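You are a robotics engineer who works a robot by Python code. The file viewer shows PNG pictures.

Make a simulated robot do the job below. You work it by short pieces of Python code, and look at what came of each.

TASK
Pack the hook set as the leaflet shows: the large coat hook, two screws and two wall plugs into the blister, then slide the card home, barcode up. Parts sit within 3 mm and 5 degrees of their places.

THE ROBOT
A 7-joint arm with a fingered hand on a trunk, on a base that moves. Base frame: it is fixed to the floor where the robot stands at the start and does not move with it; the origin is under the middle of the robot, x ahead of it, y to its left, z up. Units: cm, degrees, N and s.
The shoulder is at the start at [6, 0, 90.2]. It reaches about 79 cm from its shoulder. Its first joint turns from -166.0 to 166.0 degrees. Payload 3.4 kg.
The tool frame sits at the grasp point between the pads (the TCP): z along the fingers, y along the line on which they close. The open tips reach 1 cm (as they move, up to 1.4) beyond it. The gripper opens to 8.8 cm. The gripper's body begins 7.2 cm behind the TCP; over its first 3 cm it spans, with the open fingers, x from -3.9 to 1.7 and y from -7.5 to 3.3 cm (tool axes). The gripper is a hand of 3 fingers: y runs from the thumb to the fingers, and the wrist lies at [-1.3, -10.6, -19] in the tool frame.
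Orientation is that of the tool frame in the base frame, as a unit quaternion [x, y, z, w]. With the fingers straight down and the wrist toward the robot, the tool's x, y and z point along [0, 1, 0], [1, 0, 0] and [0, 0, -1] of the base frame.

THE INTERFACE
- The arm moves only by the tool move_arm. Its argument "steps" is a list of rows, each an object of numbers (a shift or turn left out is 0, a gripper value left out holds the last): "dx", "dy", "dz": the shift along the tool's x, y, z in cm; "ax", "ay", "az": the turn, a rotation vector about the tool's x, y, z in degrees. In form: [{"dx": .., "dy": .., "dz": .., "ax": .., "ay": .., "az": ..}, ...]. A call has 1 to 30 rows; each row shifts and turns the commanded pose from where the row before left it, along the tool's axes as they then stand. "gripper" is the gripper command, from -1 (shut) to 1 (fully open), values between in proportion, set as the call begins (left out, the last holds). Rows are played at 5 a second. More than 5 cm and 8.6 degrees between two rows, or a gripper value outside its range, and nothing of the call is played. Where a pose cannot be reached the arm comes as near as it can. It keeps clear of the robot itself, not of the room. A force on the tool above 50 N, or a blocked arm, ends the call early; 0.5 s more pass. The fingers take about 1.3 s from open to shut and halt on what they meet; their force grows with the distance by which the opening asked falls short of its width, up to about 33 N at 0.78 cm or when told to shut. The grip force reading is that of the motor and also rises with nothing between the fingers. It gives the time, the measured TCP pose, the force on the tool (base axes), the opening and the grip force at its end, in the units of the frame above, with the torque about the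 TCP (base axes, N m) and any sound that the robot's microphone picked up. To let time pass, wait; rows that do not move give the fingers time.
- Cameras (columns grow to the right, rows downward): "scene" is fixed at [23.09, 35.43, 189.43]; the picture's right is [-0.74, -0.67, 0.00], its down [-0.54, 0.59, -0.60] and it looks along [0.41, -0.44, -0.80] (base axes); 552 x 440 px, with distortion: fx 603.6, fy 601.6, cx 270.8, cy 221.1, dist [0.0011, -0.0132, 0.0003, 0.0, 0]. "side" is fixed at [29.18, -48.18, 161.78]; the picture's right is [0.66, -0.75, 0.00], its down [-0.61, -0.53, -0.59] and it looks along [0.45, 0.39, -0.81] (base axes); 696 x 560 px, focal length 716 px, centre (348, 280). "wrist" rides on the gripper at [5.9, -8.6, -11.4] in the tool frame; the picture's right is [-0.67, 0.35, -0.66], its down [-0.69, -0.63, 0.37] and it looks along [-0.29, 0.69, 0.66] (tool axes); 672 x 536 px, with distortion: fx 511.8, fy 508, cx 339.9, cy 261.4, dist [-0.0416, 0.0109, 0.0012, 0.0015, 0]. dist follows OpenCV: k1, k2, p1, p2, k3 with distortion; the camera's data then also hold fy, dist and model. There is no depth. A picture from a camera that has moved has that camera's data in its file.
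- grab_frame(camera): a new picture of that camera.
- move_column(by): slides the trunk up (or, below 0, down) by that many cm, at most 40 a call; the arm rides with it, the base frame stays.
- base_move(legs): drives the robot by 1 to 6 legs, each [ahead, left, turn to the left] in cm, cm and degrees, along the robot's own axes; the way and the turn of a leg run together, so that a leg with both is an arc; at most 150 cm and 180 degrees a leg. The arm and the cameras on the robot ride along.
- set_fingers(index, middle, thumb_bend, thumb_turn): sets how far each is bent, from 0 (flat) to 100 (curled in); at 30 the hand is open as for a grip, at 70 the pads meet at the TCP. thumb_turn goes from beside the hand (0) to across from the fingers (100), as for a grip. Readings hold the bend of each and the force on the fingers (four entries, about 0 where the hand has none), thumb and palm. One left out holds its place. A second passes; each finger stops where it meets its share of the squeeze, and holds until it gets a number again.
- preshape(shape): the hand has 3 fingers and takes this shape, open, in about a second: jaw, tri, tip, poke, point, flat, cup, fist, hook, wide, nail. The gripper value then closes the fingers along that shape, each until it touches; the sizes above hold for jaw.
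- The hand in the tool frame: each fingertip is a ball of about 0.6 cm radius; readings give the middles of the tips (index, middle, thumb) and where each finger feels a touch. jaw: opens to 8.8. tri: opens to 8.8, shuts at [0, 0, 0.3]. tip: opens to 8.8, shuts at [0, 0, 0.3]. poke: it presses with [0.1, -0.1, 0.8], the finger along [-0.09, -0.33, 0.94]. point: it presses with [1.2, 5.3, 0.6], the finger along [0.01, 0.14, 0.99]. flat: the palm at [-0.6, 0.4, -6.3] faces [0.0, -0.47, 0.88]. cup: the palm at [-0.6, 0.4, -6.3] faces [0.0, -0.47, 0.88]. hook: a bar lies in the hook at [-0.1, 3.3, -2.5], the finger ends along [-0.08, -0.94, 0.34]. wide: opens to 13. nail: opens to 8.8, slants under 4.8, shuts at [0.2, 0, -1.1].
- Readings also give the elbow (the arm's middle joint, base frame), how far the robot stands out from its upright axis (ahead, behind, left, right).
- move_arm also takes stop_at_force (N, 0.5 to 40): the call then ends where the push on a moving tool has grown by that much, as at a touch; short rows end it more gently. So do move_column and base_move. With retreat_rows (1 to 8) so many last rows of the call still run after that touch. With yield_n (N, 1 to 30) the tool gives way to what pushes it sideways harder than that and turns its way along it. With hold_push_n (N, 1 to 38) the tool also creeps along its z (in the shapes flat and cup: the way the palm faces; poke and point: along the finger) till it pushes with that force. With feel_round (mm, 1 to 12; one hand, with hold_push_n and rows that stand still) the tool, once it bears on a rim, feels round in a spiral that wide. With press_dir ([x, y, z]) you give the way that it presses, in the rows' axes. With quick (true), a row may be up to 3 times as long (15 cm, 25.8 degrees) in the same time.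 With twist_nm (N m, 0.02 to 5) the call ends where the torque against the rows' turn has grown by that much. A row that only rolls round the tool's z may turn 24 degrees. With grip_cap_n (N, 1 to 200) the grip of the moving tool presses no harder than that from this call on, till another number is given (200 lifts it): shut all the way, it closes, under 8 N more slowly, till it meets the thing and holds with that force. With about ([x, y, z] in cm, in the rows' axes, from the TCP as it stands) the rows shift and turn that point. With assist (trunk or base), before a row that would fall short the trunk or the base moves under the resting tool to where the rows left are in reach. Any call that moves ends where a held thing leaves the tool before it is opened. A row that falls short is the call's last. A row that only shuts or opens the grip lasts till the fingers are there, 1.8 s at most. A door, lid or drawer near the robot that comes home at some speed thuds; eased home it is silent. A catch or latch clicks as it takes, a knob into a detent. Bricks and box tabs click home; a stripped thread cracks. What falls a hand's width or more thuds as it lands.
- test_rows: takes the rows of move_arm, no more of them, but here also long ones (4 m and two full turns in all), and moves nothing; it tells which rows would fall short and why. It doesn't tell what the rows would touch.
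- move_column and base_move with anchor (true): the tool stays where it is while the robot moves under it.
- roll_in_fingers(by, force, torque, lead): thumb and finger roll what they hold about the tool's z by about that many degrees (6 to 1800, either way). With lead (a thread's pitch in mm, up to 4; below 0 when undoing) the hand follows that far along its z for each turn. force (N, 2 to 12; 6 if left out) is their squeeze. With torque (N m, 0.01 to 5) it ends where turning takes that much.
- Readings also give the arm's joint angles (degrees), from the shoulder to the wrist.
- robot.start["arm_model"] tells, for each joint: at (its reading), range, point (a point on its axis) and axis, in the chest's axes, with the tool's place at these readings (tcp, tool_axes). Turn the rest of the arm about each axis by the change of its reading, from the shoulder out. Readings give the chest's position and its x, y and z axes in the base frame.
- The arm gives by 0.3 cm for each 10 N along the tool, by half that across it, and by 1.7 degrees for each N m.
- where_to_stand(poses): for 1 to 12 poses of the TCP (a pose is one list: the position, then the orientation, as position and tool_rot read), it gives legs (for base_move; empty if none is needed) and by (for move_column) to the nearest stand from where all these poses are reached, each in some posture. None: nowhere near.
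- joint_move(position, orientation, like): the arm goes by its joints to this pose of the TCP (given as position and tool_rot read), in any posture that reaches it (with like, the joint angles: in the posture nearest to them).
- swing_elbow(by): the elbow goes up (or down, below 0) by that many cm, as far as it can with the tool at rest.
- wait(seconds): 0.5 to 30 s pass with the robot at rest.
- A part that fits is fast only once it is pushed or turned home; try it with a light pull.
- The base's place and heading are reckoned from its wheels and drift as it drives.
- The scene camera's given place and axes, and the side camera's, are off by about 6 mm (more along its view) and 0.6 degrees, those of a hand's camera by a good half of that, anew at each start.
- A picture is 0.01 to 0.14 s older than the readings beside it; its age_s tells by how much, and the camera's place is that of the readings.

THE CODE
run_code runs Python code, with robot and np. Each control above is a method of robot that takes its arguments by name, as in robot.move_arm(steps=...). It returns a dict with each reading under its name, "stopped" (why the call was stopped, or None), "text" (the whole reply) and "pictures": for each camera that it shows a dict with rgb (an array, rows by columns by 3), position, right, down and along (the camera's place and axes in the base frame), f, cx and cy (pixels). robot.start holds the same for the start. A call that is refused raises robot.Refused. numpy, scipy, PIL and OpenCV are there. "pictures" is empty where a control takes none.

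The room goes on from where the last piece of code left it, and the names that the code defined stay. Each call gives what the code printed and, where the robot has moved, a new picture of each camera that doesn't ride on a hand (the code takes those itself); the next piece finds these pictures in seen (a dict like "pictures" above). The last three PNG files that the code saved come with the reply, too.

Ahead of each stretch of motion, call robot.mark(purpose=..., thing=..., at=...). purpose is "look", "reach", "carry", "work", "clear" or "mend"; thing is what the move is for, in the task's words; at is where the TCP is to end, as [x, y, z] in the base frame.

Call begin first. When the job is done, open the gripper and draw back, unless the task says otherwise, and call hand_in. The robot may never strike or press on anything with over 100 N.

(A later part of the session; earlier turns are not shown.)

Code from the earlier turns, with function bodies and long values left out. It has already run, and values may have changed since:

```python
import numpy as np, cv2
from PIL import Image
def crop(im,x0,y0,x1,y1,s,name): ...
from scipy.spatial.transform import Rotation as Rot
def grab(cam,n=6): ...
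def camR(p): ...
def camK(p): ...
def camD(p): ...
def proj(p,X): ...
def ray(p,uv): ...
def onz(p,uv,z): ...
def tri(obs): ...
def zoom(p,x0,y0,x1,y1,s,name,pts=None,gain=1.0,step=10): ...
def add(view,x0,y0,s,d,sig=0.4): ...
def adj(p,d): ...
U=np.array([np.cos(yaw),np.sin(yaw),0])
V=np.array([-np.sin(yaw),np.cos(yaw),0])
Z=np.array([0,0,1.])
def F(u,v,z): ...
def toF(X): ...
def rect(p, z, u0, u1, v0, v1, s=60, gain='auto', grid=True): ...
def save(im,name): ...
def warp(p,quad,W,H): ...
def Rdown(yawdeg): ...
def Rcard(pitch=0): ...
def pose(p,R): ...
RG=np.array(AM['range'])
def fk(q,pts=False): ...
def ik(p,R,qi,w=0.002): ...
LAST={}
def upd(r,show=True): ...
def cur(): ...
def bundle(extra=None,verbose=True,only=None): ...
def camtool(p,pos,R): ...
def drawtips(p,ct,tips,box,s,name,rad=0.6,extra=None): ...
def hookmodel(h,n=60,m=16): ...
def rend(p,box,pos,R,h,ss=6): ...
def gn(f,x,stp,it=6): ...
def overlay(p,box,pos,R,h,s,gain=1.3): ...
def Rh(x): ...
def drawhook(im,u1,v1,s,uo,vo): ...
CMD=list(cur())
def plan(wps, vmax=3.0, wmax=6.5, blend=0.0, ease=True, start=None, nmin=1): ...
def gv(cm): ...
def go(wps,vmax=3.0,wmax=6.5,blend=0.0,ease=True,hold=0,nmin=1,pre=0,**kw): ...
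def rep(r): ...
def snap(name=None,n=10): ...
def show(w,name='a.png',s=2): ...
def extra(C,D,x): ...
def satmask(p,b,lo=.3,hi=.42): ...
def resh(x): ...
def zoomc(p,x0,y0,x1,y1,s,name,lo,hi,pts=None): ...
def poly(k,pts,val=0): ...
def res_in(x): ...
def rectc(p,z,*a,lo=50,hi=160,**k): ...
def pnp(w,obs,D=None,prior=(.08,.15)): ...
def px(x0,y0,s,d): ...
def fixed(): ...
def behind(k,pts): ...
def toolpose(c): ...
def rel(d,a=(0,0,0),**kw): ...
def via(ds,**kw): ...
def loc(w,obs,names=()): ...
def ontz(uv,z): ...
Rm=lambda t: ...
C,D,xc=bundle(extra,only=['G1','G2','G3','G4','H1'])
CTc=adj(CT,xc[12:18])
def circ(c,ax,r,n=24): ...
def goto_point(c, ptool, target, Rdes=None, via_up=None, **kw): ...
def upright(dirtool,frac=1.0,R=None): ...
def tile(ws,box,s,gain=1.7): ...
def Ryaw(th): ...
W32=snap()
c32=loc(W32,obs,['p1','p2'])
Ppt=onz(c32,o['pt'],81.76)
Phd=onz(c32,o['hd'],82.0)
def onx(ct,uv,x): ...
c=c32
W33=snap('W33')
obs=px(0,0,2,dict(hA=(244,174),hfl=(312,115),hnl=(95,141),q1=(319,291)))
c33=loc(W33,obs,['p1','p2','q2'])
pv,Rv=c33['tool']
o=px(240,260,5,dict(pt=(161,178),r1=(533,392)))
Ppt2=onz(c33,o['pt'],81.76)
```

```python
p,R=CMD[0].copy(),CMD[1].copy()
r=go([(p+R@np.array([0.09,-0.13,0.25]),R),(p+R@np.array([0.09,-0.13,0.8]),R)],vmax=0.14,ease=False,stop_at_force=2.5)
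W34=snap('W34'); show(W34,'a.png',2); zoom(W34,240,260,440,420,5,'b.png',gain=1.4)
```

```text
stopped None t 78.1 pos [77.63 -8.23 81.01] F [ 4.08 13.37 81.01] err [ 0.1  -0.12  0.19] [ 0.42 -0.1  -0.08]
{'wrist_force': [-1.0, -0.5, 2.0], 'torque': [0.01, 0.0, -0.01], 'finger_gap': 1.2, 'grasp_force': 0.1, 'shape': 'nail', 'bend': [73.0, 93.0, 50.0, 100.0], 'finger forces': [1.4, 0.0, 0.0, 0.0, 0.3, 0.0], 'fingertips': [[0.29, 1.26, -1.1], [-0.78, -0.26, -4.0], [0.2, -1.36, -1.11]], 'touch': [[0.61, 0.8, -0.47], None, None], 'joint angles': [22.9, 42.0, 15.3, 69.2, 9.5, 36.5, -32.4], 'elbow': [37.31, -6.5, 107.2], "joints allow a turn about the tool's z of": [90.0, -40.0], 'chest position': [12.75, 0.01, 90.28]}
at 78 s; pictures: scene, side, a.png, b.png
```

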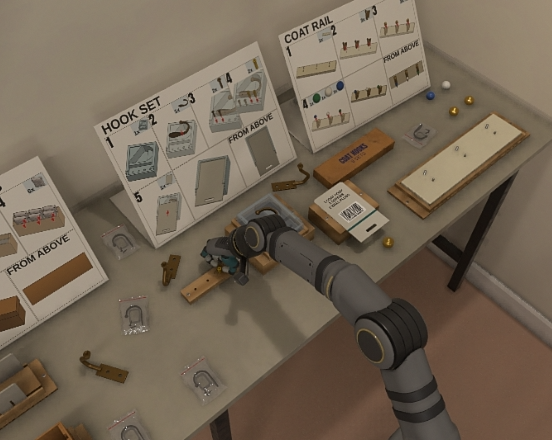

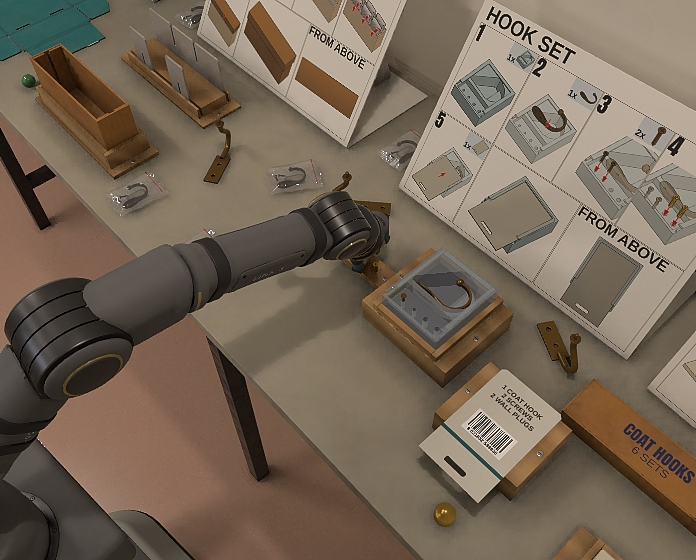

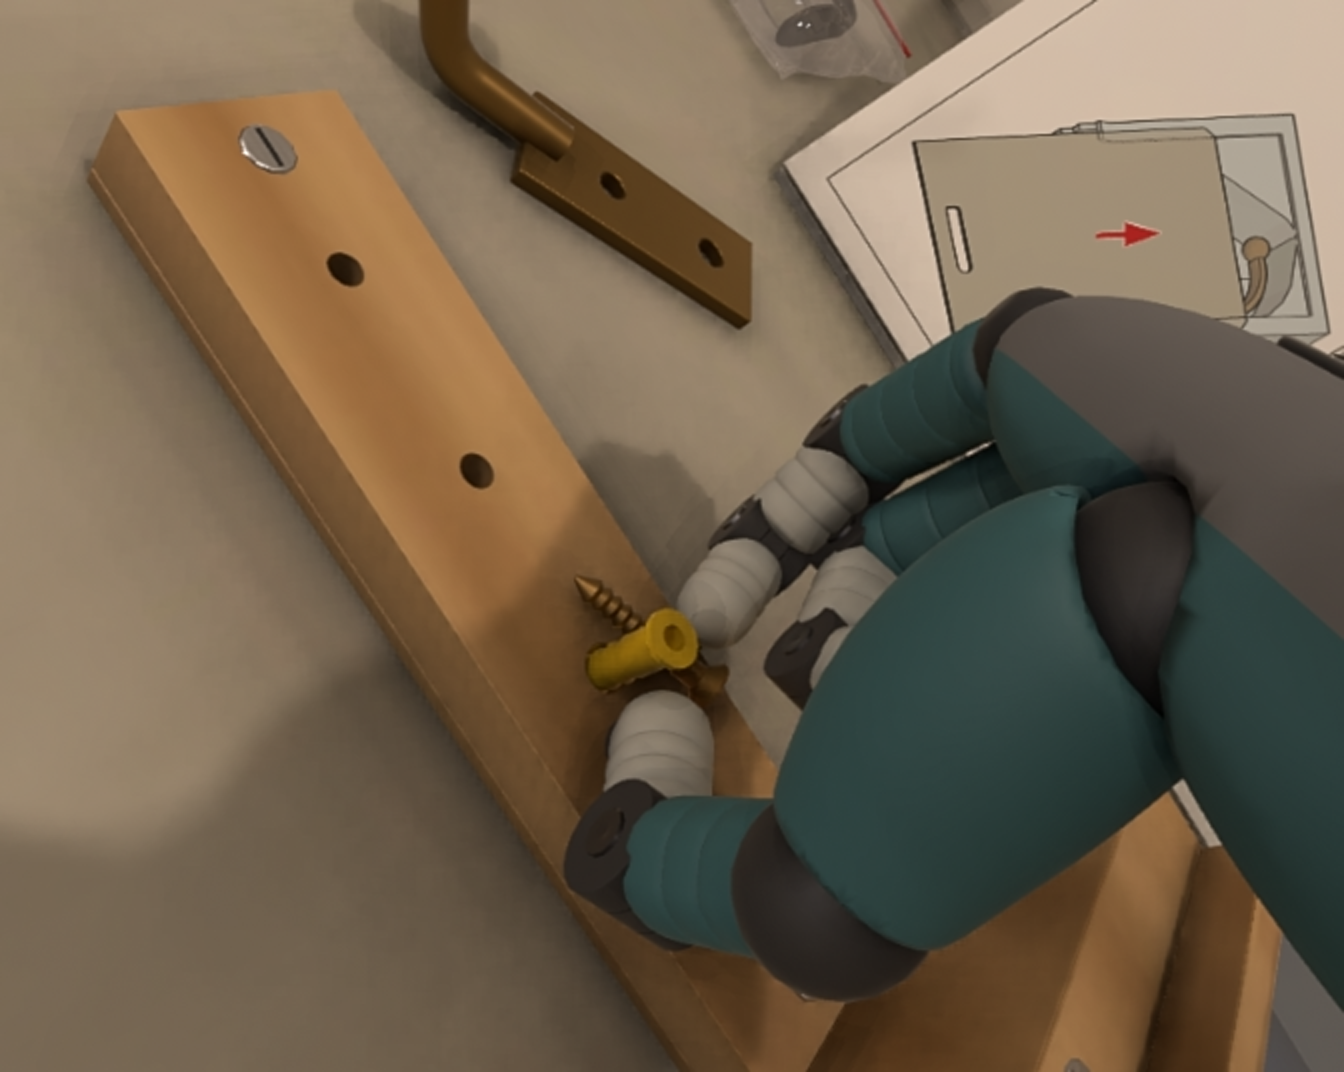

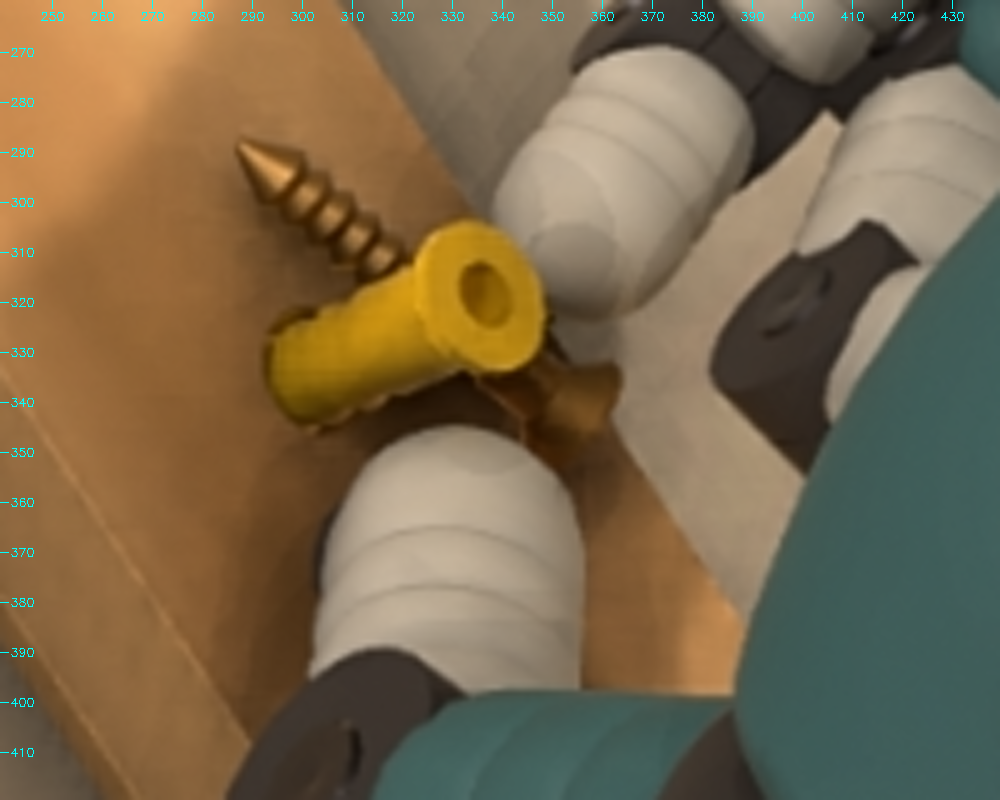

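```python
obs=px(0,0,2,dict(hA=(268,149),hfl=(334,91),hnl=(118,112),q1=(345,269),q2=(477,470)))
obs.update(px(240,260,5,dict(p1=(486,294))))
c34=loc(W34,obs,['p1'])
pv,Rv=c34['tool']
for k,X in dict(pt=Ppt,hd=Phd,edge=F(4.7,13.8,81.62)).items(): print(k,(Rv.T@(X-pv)).round(2))
zoom(W34,290,280,390,380,10,'b.png',gain=1.6,pts=list(proj(c34,[Phd,Ppt]))+list(proj(CTc,[[0.61,0.8,-0.47],[0.3,0.8,-0.47],[0,0.8,-0.47]])))
```

```text
pnp [ 0.02  0.03 -0.12 -0.03 -0.08 -0.11] [ 0.2 -0.4  0.7 -0.  -1.6  0.3  0.  -0.   0.   0.  -0.1  0. ]
vision tool [ 3.91 13.48 81.01] [ -0.13   0.36 -17.7 ] read [ 4.08 13.37 81.01]
   p1 [ 1.1  -0.53 -1.97]
pt [ 2.25  0.11 -0.74]
hd [-0.25  0.15 -1.  ]
edge [ 0.07  0.86 -0.61]
at 78 s; pictures: b.png
```

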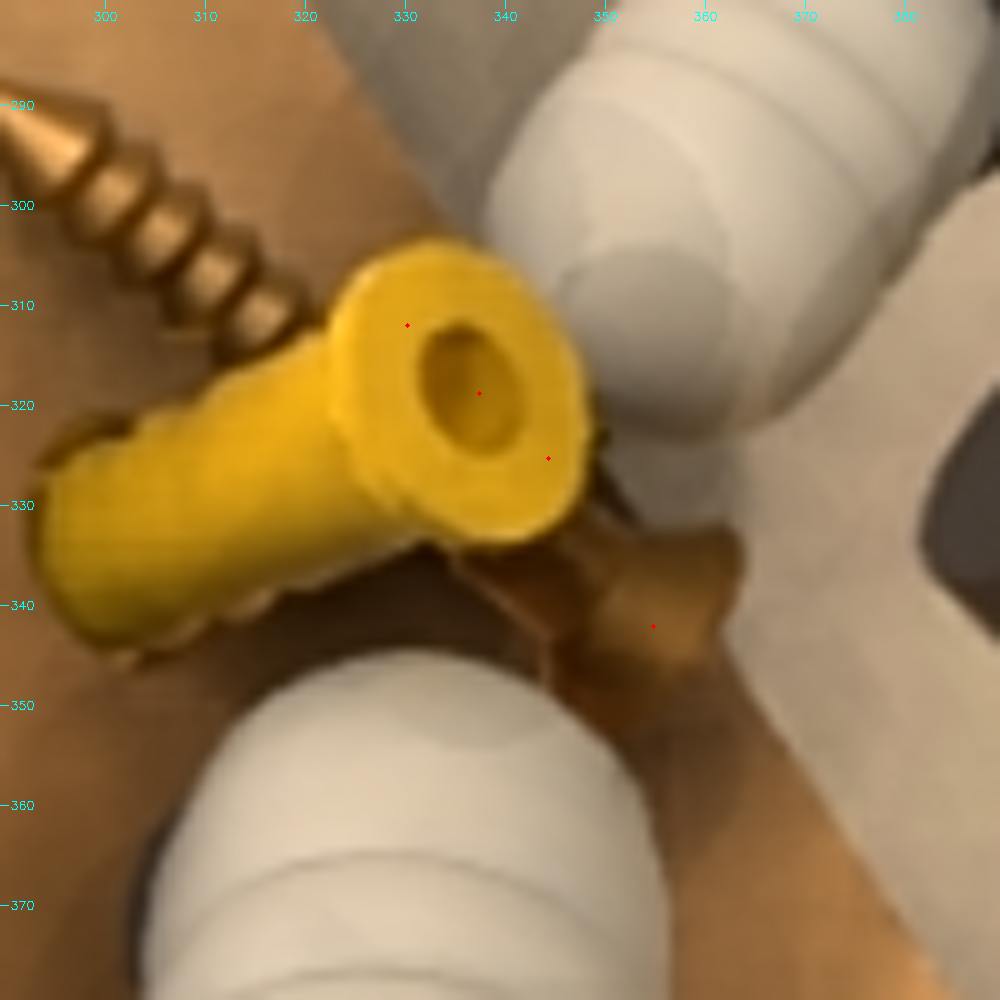

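```python
r=upd(robot.move_arm(steps=[{'dx':0}]*3,gripper=-1,grip_cap_n=5,hold_push_n=3),show=False); rep(r)
W35=snap('W35',3); zoom(W35,240,240,440,420,5,'b.png',gain=1.4)
```

```text
stopped None t 79.3 pos [77.54 -8.08 80.81] F [ 3.98 13.51 80.81] err [ 0.01  0.03 -0.01] [-0.02  0.27  0.08]
{'wrist_force': [0.9, 0.1, 2.0], 'mean force': [0.77, -0.04, 2.59], 'torque': [0.03, 0.01, 0.0], 'finger_gap': 0.31, 'grasp_force': 4.9, 'shape': 'nail', 'bend': [76.0, 95.0, 51.0, 100.0], 'finger forces': [3.5, 0.0, 0.0, 0.0, 2.1, 0.0], 'fingertips': [[0.43, 0.46, -1.07], [-0.67, -0.31, -4.19], [0.19, -0.62, -1.32]], 'touch': [[0.37, 0.24, -0.79], None, [0.26, -0.23, -1.03]], 'joint angles': [22.5, 42.1, 14.8, 68.9, 9.1, 36.7, -32.0], 'elbow': [37.39, -6.53, 107.25], "joints allow a turn about the tool's z of": [90.0, -40.0], 'chest position': [12.76, 0.01, 90.27]}
at 79 s; pictures: scene, side, b.png
```

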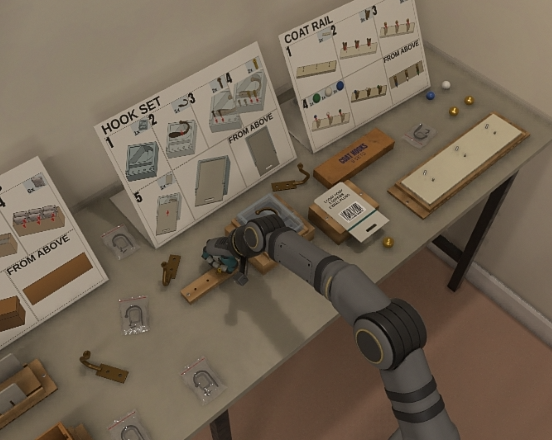

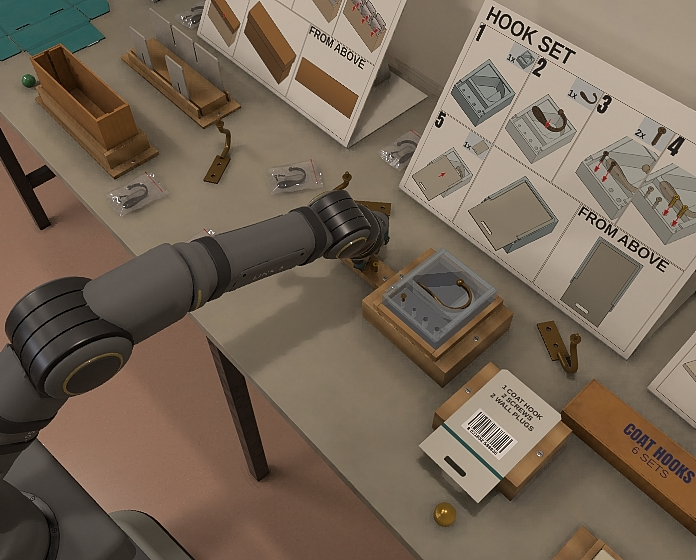

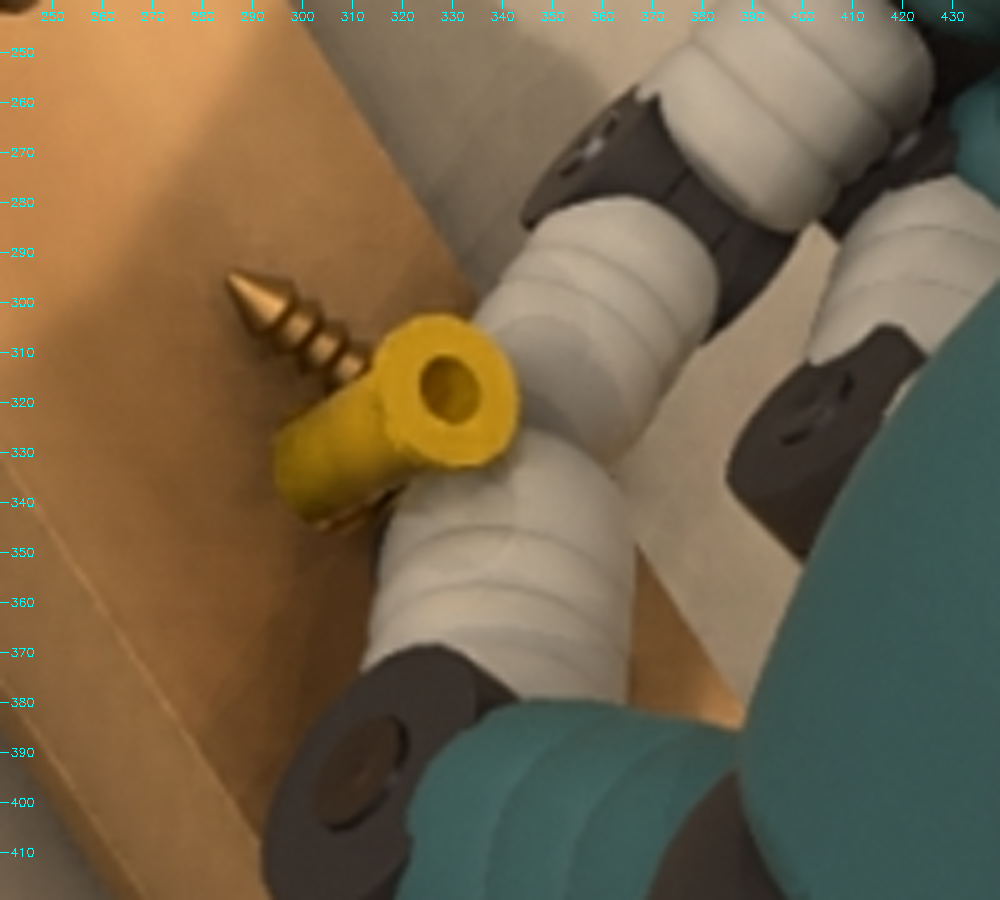

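```python
CMD[:]=cur(); p,R=CMD[0].copy(),CMD[1].copy()
rows=[dict(dx=-0.15,dy=0.08,dz=-0.45),dict(dx=-0.2,dy=0.2,dz=-0.6),dict(dx=-0.05,dy=0.05,dz=-0.7),dict(dz=-0.35)]
r=upd(robot.move_arm(steps=rows),show=False); CMD[0]=p+R@np.array([-0.4,0.33,-2.1]); rep(r)
W36=snap('W36',3); zoom(W36,220,240,420,420,5,'b.png',gain=1.4)
```

```text
stopped None t 80.5 pos [78.14 -8.59 82.86] F [ 4.63 13.06 82.86] err [ 0.18 -0.19 -0.05] [0. 0. 0.]
{'wrist_force': [0.6, -0.1, -0.4], 'torque': [0.01, -0.01, 0.05], 'finger_gap': 0.07, 'grasp_force': 5.2, 'shape': 'nail', 'bend': [75.0, 99.0, 52.0, 100.0], 'finger forces': [3.1, 0.1, 0.1, 0.0, 2.7, 0.0], 'fingertips': [[0.27, 0.56, -1.12], [-0.67, -0.27, -4.79], [0.2, -0.73, -1.18]], 'touch': [[0.14, 0.11, -0.84], None, [0.19, -0.15, -0.78]], 'joint angles': [22.0, 42.4, 14.3, 64.5, 8.6, 40.8, -31.1], 'elbow': [37.8, -6.6, 107.4], "joints allow a turn about the tool's z of": [90.0, -30.0], 'chest position': [12.77, 0.01, 90.27]}
at 80 s; pictures: scene, side, b.png
```

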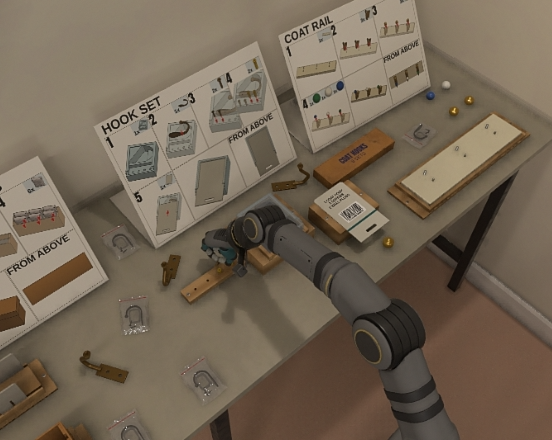

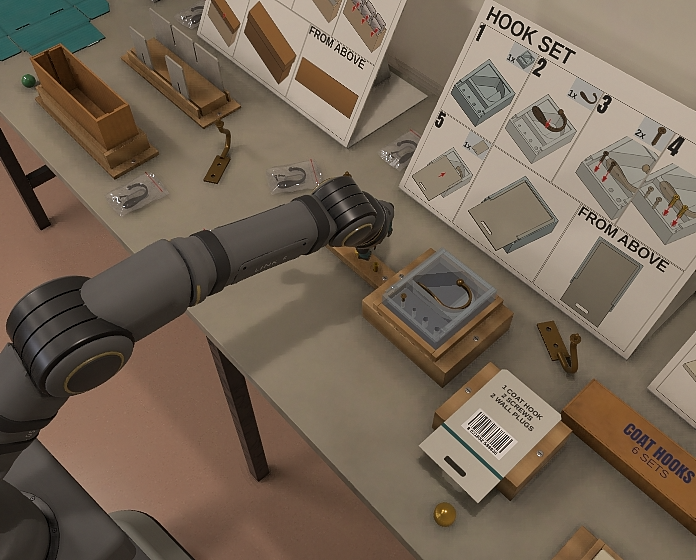

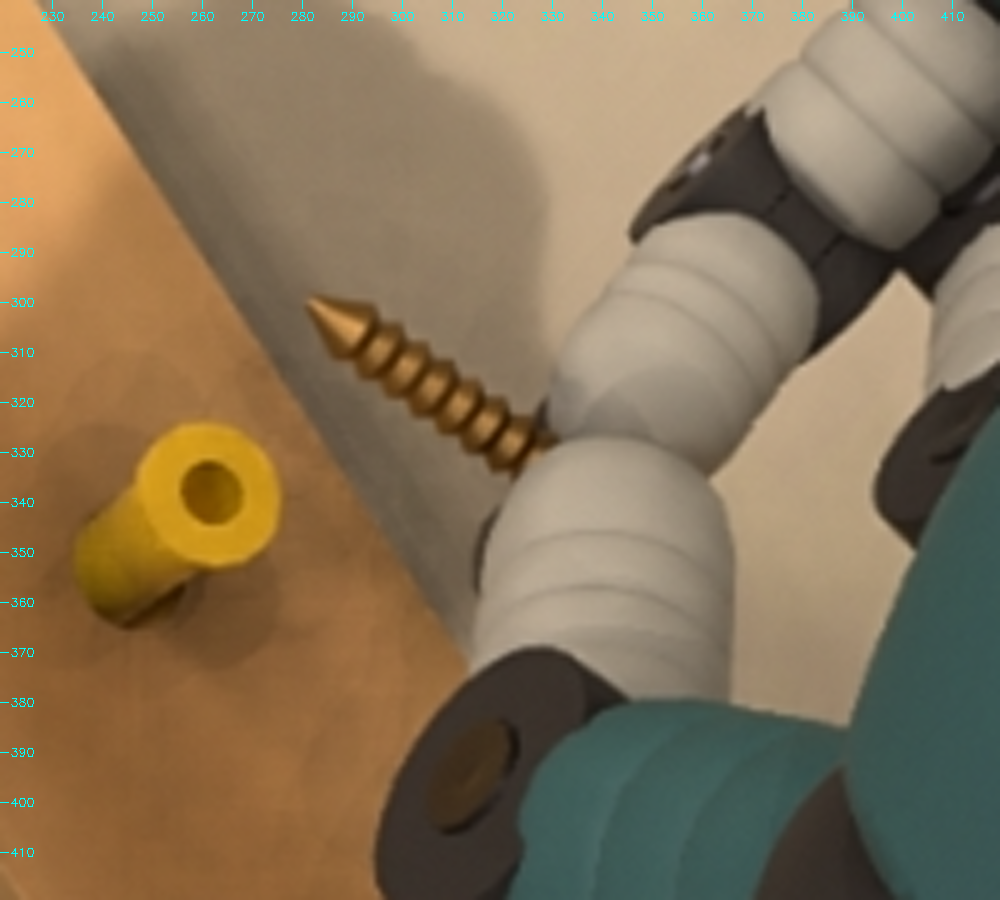

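```python
def ony(ct,uv,y):
    d=ray(ct,uv); return ct['position']+d*(y-ct['position'][1])/d[1]
o=px(220,240,5,dict(pt=(306,301),m=(510,445),p1=(212,491)))
for y in(-0.4,-0.2,0,0.2): print(y,ony(CTc,o['pt'],y).round(2),ony(CTc,o['m'],y).round(2))
W36b=snap('W36b',8); show(W36b,'a.png',2); zoom(W36b,260,280,360,370,10,'b.png',gain=1.5)
S36=fixed()
X=cur()[0]+cur()[1]@np.array([1.0,0,-0.7])
ims=[]
for k in S36:
    uv=proj(S36[k],[X])[0].astype(int)
    zoom(S36[k],uv[0]-25,uv[1]-25,uv[0]+25,uv[1]+25,14,k+'.png',gain=1.5); ims.append(np.array(Image.open(k+'.png')))
save(np.hstack(ims),'c.png')
print(W36b.get('age_s'))
```

```text
-0.4 [ 2.23 -0.4  -0.83] [ 0.93 -0.4  -1.11]
-0.2 [ 2.15 -0.2  -0.58] [ 0.81 -0.2  -0.86]
0 [ 2.06  0.   -0.33] [ 0.69  0.   -0.62]
0.2 [ 1.98  0.2  -0.08] [ 0.57  0.2  -0.37]
0.021
at 80 s; pictures: side.png, scene.png, c.png
```

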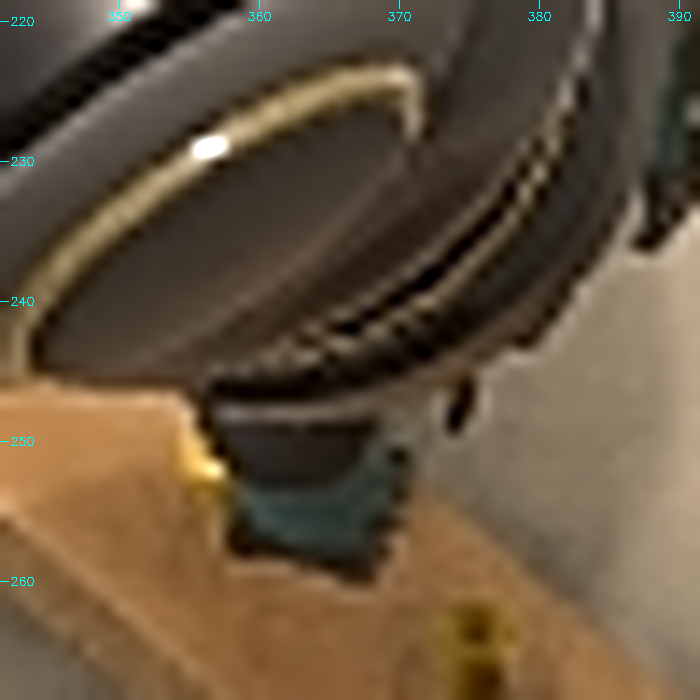

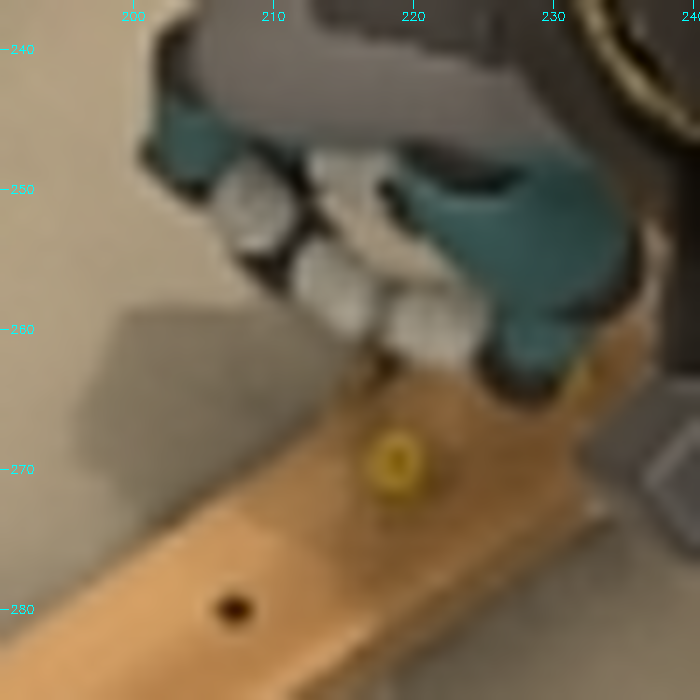

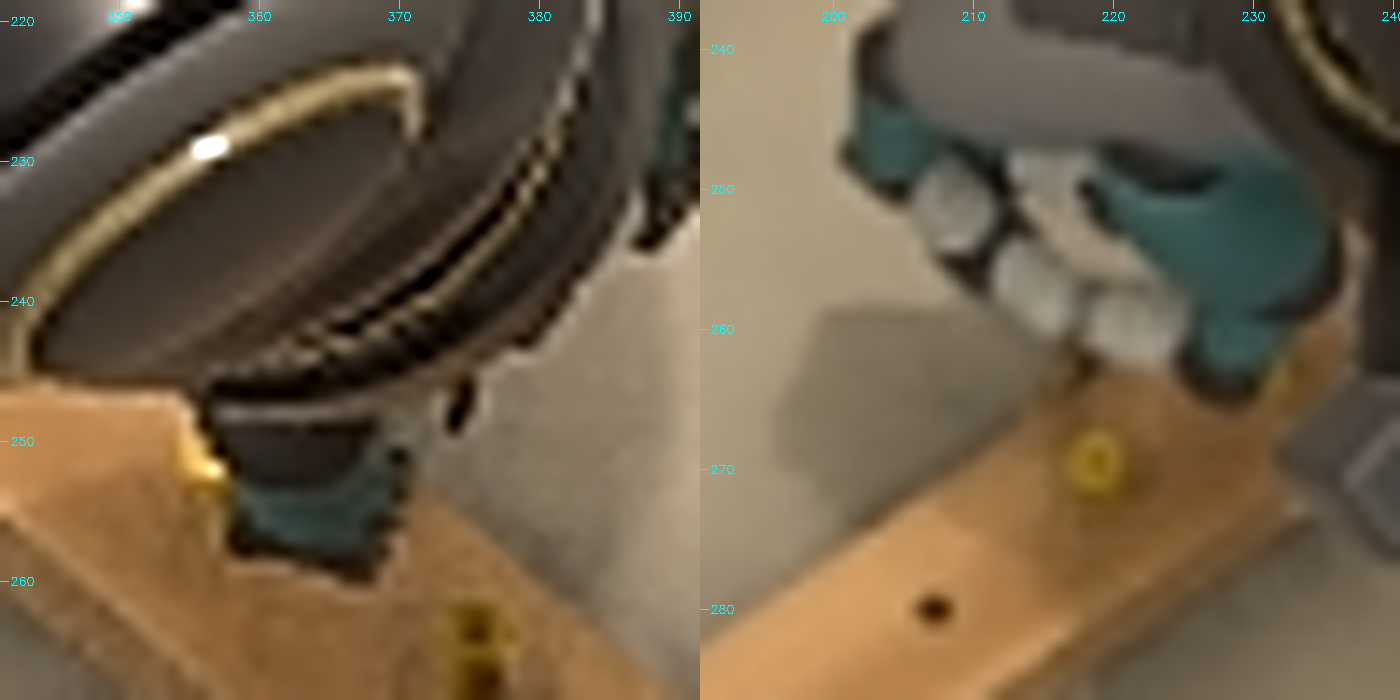

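```python
zoom(W36b,260,130,600,520,3,'a.png',gain=1.4,step=20)
p,R=cur()
X=p+R@np.array([1.0,-2,-5])
ims=[]
for k in S36:
    uv=proj(S36[k],[X])[0].astype(int)
    zoom(S36[k],uv[0]-50,uv[1]-50,uv[0]+50,uv[1]+50,9,k+'.png',gain=1.5,pts=proj(S36[k],[p+R@np.array(t) for t in [(0.27,0.56,-1.12),(0.2,-0.73,-1.18),(2.1,-0.1,-0.45),CTc['position']]]))
print(CTc['position'])
```

```text
[  5.71409626  -8.5351411  -11.07511848]
at 80 s; pictures: a.png, side.png, scene.png
```

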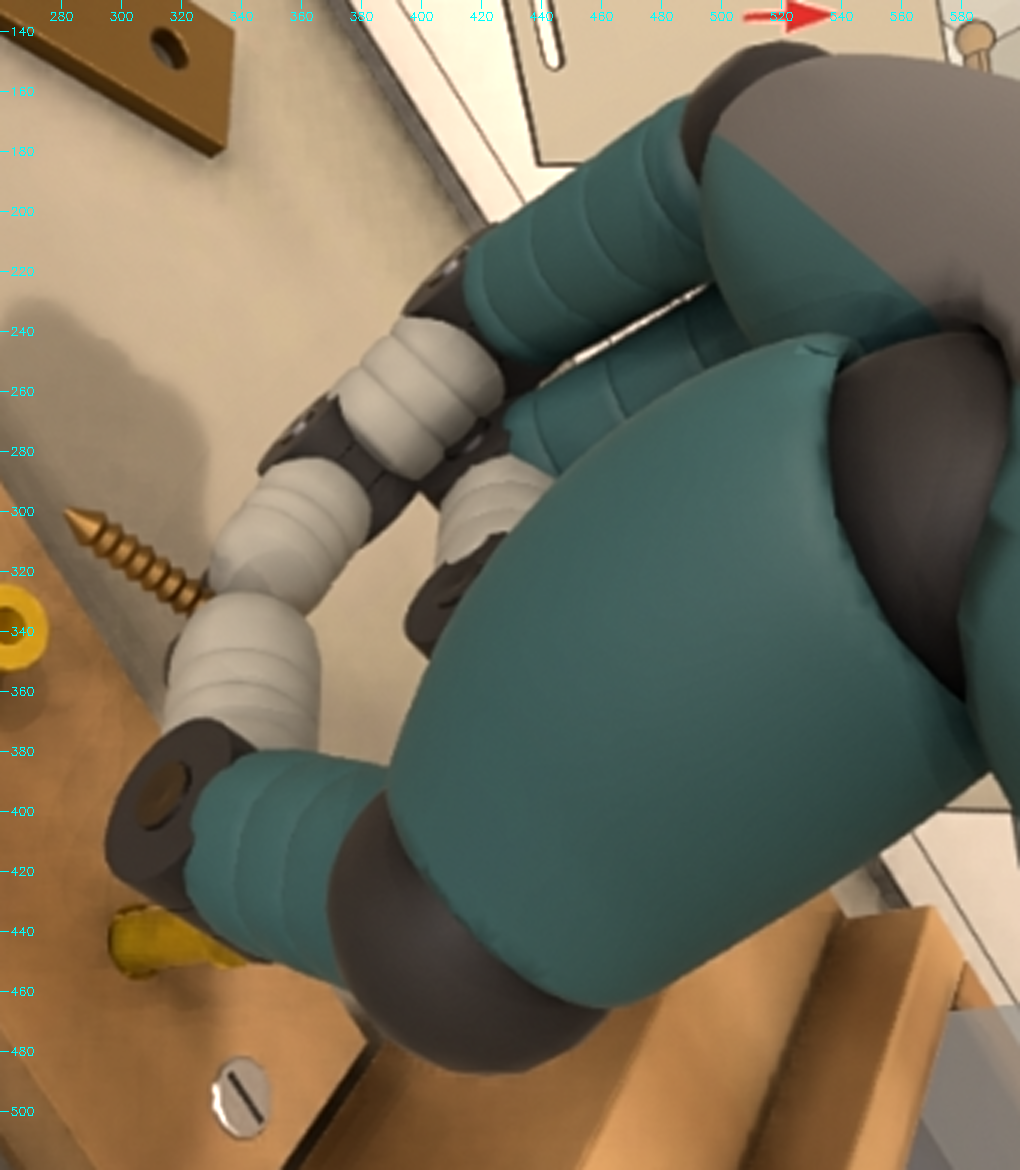

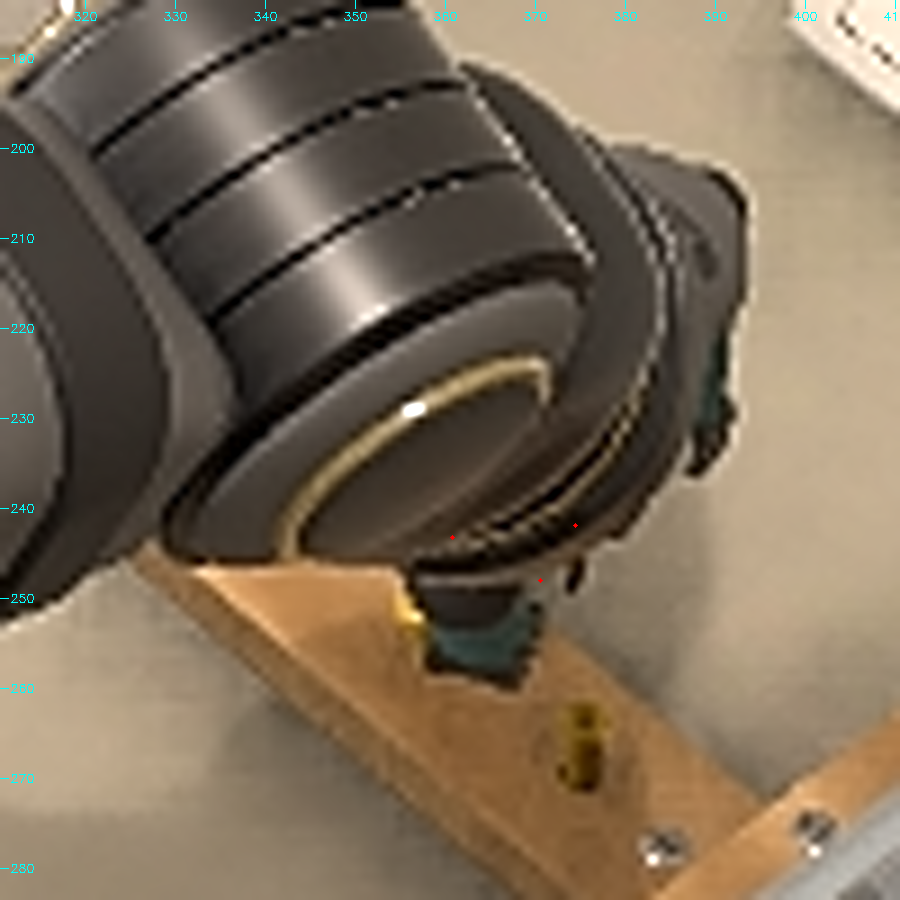

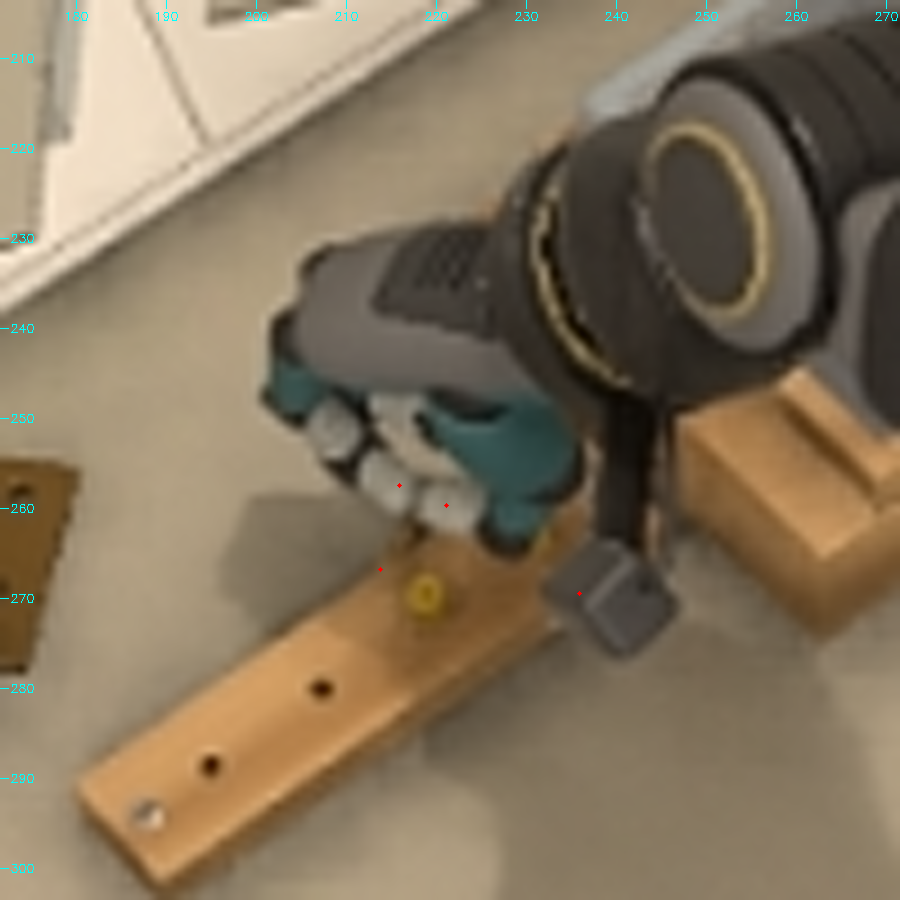

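```python
ow=px(260,130,3,dict(tIP=(205,830),tMCP=(475,925),iDIP=(340,468),iPIP=(485,310),tpin=(162,793),ipin=(300,425),ipin2=(450,272)))
for k in ow:
    print(k,[ (onx(CTc,ow[k],x).round(2), round(float((onx(CTc,ow[k],x)-CTc['position'])@CTc['along']),1)) for x in(0.0,0.3,0.6,1.0)])
obs=px(220,240,5,dict())
uv=proj(S36['scene'],[cur()[0]+cur()[1]@np.array([1.0,-2,-5])])[0].astype(int); x0,y0=uv[0]-50,uv[1]-50
os_=px(x0,y0,9,dict(iPIP=(290,395),iDIP=(352,455),tIP=(510,528),tMCP=(548,465),bi=(392,488),bt=(445,507)))
p,R=cur()
sc=dict(S36['scene'])
for k in ['position']: sc[k]=R.T@(np.array(sc[k])-p)
for k in ['right','down','along']: sc[k]=R.T@np.array(sc[k])
for k in ['iPIP','iDIP','tIP','tMCP']:
    X,e=tri([(CTc,ow[k]),(sc,os_[k])]); print(k,X.round(2),e)
```

```text
tIP [(array([ 0.  , -2.32, -1.46]), 12.3), (array([ 0.3 , -2.65, -1.96]), 11.7), (array([ 0.6 , -2.97, -2.47]), 11.0), (array([ 1.  , -3.41, -3.14]), 10.1)]
tMCP [(array([ 0.  , -3.74, -4.78]), 9.1), (array([ 0.3 , -3.99, -5.11]), 8.6), (array([ 0.6 , -4.24, -5.45]), 8.2), (array([ 1.  , -4.58, -5.89]), 7.5)]
iDIP [(array([ 0.  ,  2.29, -1.04]), 15.8), (array([ 0.3 ,  1.72, -1.57]), 14.9), (array([ 0.6 ,  1.16, -2.1 ]), 14.1), (array([ 1. ,  0.4, -2.8]), 13.0)]
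iPIP [(array([ 0.  ,  4.07, -2.46]), 16.1), (array([ 0.3 ,  3.41, -2.92]), 15.2), (array([ 0.6 ,  2.75, -3.37]), 14.4), (array([ 1.  ,  1.87, -3.97]), 13.3)]
tpin [(array([ 0.  , -1.73, -0.54]), 13.3), (array([ 0.3 , -2.09, -1.09]), 12.6), (array([ 0.6 , -2.44, -1.65]), 11.9), (array([ 1.  , -2.92, -2.38]), 11.0)]
ipin [(array([0.  , 3.67, 0.21]), 17.6), (array([ 0.3 ,  3.03, -0.39]), 16.6), (array([ 0.6 ,  2.39, -0.98]), 15.7), (array([ 1.  ,  1.54, -1.77]), 14.5)]
ipin2 [(array([ 0.  ,  5.47, -1.5 ]), 17.7), (array([ 0.3 ,  4.74, -2.01]), 16.8), (array([ 0.6 ,  4.  , -2.51]), 15.8), (array([ 1.  ,  3.02, -3.18]), 14.6)]
iPIP [ 0.36  3.38 -2.92] [array([-1.3, -0.8]), array([ 0.1, -0.2])]
iDIP [ 0.26  1.86 -1.43] [array([-1. , -0.6]), array([ 0.1, -0.1])]
tIP [ 0.4  -2.72 -2.08] [array([-1.1, -1. ]), array([ 0.1, -0.1])]
tMCP [-0.17 -3.55 -4.57] [array([-0.6, -1.8]), array([ 0.2, -0. ])]
at 80 s; pictures: none, as the robot has not moved
```

```python
ptool=np.array([2.15,-0.2,-0.58]); sdir=np.array([0.99,-0.08,0.1]); sdir/=np.linalg.norm(sdir)
caps=[((0.2,-0.73,-1.18),.62,(0.25,-2.6,-1.9),.72),((0.25,-2.6,-1.9),.82,(0.0,-3.7,-4.7),.85),((0,-3.7,-4.7),.95,(0.2,-3,-7),1.5),
      ((0.27,0.56,-1.12),.58,(0.28,1.8,-1.5),.66),((0.28,1.8,-1.5),.66,(0.35,3.35,-2.95),.74),((0.35,3.35,-2.95),.74,(0.9,3,-6.5),1.0)]
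SP=np.array([np.r_[np.array(a)*(1-t)+np.array(b)*t,ra*(1-t)+rb*t] for a,ra,b,rb in caps for t in np.linspace(0,1,12)])
boxes=dict(front=(-1.95,-1.65,-4.7,4.7,87.15),back=(1.73,9,-4.7,4.7,87.15),sl=(-1.95,9,4.0,4.7,87.15),sr=(-1.95,9,-4.7,-4.0,87.15),gl=(-1.3,9,4.45,4.7,87.45),gr=(-1.3,9,-4.7,-4.45,87.45),ll=(-0.4,9,3.9,4.7,87.9),lr=(-0.4,9,-4.7,-3.9,87.9),s1=(-0.33,0.33,2.65,3.31,86.85))
def Rtilt(th,head,roll):
    h=U*np.cos(np.radians(head))+V*np.sin(np.radians(head)); t=np.radians(th)
    z=h*np.sin(t)-Z*np.cos(t); x=-Z*np.sin(t)-h*np.cos(t); R=np.stack([x,np.cross(z,x),z],1)
    return Rot.from_rotvec(h*np.radians(roll)).as_matrix()@R
FM=np.stack([U,V,Z])
def maxdepth(R,g=(0,1.0),ptool=ptool,SP=SP,boxes=boxes):
    P=(SP[:,:3]-ptool)@R.T@FM.T+np.array([g[0],g[1],85.88]); out={}
    for k,(u0,u1,v0,v1,zt) in boxes.items():
        d=np.hypot(np.maximum(0,np.maximum(u0-P[:,0],P[:,0]-u1)),np.maximum(0,np.maximum(v0-P[:,1],P[:,1]-v1)))
        m=d<SP[:,3]
        if m.any(): out[k]=round(float((P[m,2]-np.sqrt(SP[m,3]**2-d[m]**2)-zt).min()),2)
    return out
res=[]
for th in range(60,88,2):
  for hd in range(-30,25,5):
    for ro in range(-10,16,2):
        R=Rtilt(th,hd,ro); tilt=np.degrees(np.arccos(-(R@sdir)[2])); md=maxdepth(R)
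        res.append((tilt,min(md.values()),th,hd,ro,md))
for lim in (5,8,10,12,15,18,22):
    for hmax in (0,20):
        b=max([r for r in res if r[0]<=lim and r[3]<=hmax],key=lambda r:r[1]); print(lim,round(b[0],1),b[1:])
```

```text
5 5.0 (0.07, 80, 0, 2, {'front': 0.07, 'sl': 0.25, 'gl': 0.17, 's1': 0.45})
5 4.3 (0.26, 80, 20, 4, {'front': 0.26, 'sr': 0.44})
8 6.7 (0.14, 78, 0, 2, {'front': 0.14, 'sl': 0.3, 'gl': 0.19, 's1': 0.46})
8 6.2 (0.3, 78, 20, 4, {'front': 0.3, 'sr': 0.55})
10 8.6 (0.21, 76, 0, 2, {'front': 0.22, 'sl': 0.35, 'gl': 0.21, 's1': 0.47})
10 8.3 (0.41, 76, 20, 6, {'front': 0.41, 'sr': 0.51, 's1': 1.12})
12 8.6 (0.21, 76, 0, 2, {'front': 0.22, 'sl': 0.35, 'gl': 0.21, 's1': 0.47})
12 10.3 (0.46, 74, 20, 6, {'front': 0.46, 'sr': 0.63, 'gr': 0.96, 's1': 0.93})
15 14.2 (0.24, 70, 0, 6, {'front': 0.25, 'sl': 0.72, 'gl': 0.6, 'll': 0.24, 's1': 0.62})
15 14.5 (0.63, 70, 20, 8, {'front': 0.63, 'sr': 0.72, 'gr': 0.74, 's1': 0.85})
18 16.5 (0.24, 68, 0, 8, {'front': 0.24, 'sl': 0.89, 'gl': 0.8, 'll': 0.4, 's1': 0.69})
18 16.5 (0.69, 68, 20, 8, {'front': 0.69, 'sr': 0.83, 'gr': 0.83, 's1': 0.8})
22 18.4 (0.32, 66, 0, 8, {'front': 0.32, 'sl': 0.93, 'gl': 0.84, 'll': 0.33, 's1': 0.69})
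22 20.8 (0.77, 64, 15, 10, {'front': 0.84, 'sl': 1.36, 'sr': 0.91, 'gr': 1.05, 's1': 0.77})
at 80 s; pictures: none, as the robot has not moved
```

```python
for nm,uv in dict(bag1=(202,380),bag2=(133,315),bag3=(120,240),hook2=(105,372),hookA=(172,268)).items(): print(nm,toF(onz(S36['scene'],uv,80.6)).round(1))
q0=np.array(LAST['joint angles'])
cam=CTc['position']
# camera body: box behind the lens
cb=np.array([cam+a*np.array(CTc['right'])*1.15+b*np.array(CTc['down'])*1.15+d*np.array(CTc['along']) for a in(-1,1) for b in(-1,1) for d in(0.3,-2.2)])
p,R=cur()
uv=proj(S36['scene'],[p+R@cam])[0].astype(int)
zoom(S36['scene'],uv[0]-25,uv[1]-25,uv[0]+25,uv[1]+25,14,'a.png',gain=1.5,pts=proj(S36['scene'],p+cb@R.T))
for hd in(-72,-55,-40):
  for th,ro in((62,0),(66,-6),(68,-8),(70,-10),(72,-12)):
    Rt=Rtilt(th,hd,ro); tilt=np.degrees(np.arccos(-(Rt@sdir)[2]))
    pt_=F(3.06,17.55,81.62-0.7); tp=pt_-Rt@ptool
    q,e=ik(tp,Rt,q0)
    P=(SP[:,:3])@Rt.T+tp
    print(hd,th,ro,'tilt',round(tilt,1),'cam',toF(tp+Rt@cam).round(1),'camlow',((tp+cb@Rt.T)[:,2].min()).round(2),'finger low',(P[:,2]-SP[:,3]).min().round(2),'q',q.round(0),round(e,2),'turn',round(np.degrees(Rot.from_matrix(R.T@Rt).magnitude())))
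print(RG)
```

```text
bag1 [-13.3  31.5  80.6]
bag2 [ 7.  33.7 80.6]
bag3 [24.6 25.4 80.6]
hook2 [ 0.2 44.5 80.6]
hookA [11.  21.1 80.6]
-72 62 0 tilt 22.7 cam [-8.2 25.4 82.7] camlow 81.15 finger low 82.25 q [  7.  70.  13.   2. -40.  13. -50.] 43.8 turn 62
-72 66 -6 tilt 21.1 cam [-8.1 25.5 82.8] camlow 81.19 finger low 82.12 q [  6.  70.  14.   2. -43.  15. -57.] 44.22 turn 66
-72 68 -8 tilt 20.5 cam [-8.1 25.6 82.7] camlow 81.08 finger low 82.04 q [  9.  70.  19.   2. -47.  15. -58.] 44.22 turn 68
-72 70 -10 tilt 20.3 cam [-8.1 25.6 82.6] camlow 80.97 finger low 81.95 q [  9.  70.  20.   2. -49.  16. -60.] 44.2 turn 70
-72 72 -12 tilt 20.6 cam [-8.1 25.6 82.5] camlow 80.87 finger low 81.83 q [  9.  71.  20.   2. -50.  16. -63.] 44.16 turn 73
-55 62 0 tilt 22.7 cam [-10.   21.7  82.7] camlow 81.15 finger low 82.25 q [ 12.  69.  17.   2. -17.   8. -69.] 42.65 turn 64
-55 66 -6 tilt 21.1 cam [-10.   21.9  82.8] camlow 81.19 finger low 82.12 q [ 11.  69.  16.   2. -21.  10. -75.] 42.91 turn 69
-55 68 -8 tilt 20.5 cam [-10.   21.9  82.7] camlow 81.08 finger low 82.04 q [ 11.  69.  17.   2. -23.  10. -76.] 42.85 turn 71
-55 70 -10 tilt 20.3 cam [-10.   21.9  82.6] camlow 80.97 finger low 81.95 q [ 10.  70.  17.   2. -24.  10. -78.] 42.77 turn 74
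-55 72 -12 tilt 20.6 cam [-10.   21.9  82.5] camlow 80.87 finger low 81.83 q [  7.  70.  11.   2. -21.  10. -82.] 42.67 turn 76
-40 62 0 tilt 22.7 cam [-10.7  18.2  82.7] camlow 81.15 finger low 82.25 q [ 18.  69.  21.   2.   7.   8. -90.] 42.17 turn 69
-40 66 -6 tilt 21.1 cam [-10.7  18.4  82.8] camlow 81.19 finger low 82.12 q [ 17.  69.  22.   2.   1.   8. -94.] 42.27 turn 74
-40 68 -8 tilt 20.5 cam [-10.7  18.4  82.7] camlow 81.08 finger low 82.04 q [ 17.  69.  22.   2.  -0.   8. -96.] 42.15 turn 77
-40 70 -10 tilt 20.3 cam [-10.7  18.4  82.6] camlow 80.97 finger low 81.95 q [ 16.  69.  22.   2.  -2.   8. -98.] 42.02 turn 79
-40 72 -12 tilt 20.6 cam [-10.7  18.4  82.5] camlow 80.87 finger low 81.83 q [  14.   69.   19.    2.   -1.    8. -100.] 41.87 turn 82
[[-164.  164.]
 [ -84.  118.]
 [-147.  147.]
 [   2.  147.]
 [-164.  164.]
 [-115.  115.]
 [-172.  172.]]
at 80 s; pictures: a.png
```

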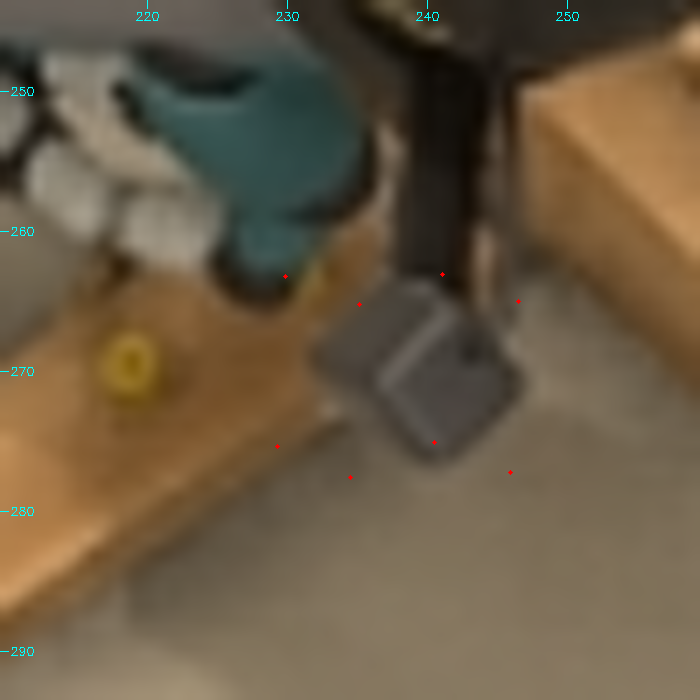

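```python
CMD[:]=cur()
for hd in(-72,-55,-40):
    Rt=Rtilt(66,hd,-4); tp=F(3.06,17.55,81.62+1.0)-Rt@ptool
    rows,end,path=plan([(CMD[0]+Z*1.5,CMD[1]),(tp,Rt)],vmax=2,wmax=7.5,blend=1.0)
    t=robot.test_rows(steps=rows); print(hd,len(rows),t['text'][:400])
```

```text
-72 11 every row is in reach
fingertips at the last pose, as now bent (base frame): [[77.8, -3.8, 84.5], [76.5, -1.1, 86.9], [76.6, -4.0, 84.7]]
-55 12 every row is in reach
fingertips at the last pose, as now bent (base frame): [[77.7, -3.6, 84.5], [75.7, -1.3, 86.9], [76.7, -4.1, 84.7]]
-40 12 every row is in reach
fingertips at the last pose, as now bent (base frame): [[77.7, -3.4, 84.5], [75.1, -1.7, 86.9], [76.8, -4.2, 84.7]]
at 80 s; pictures: scene, side
```

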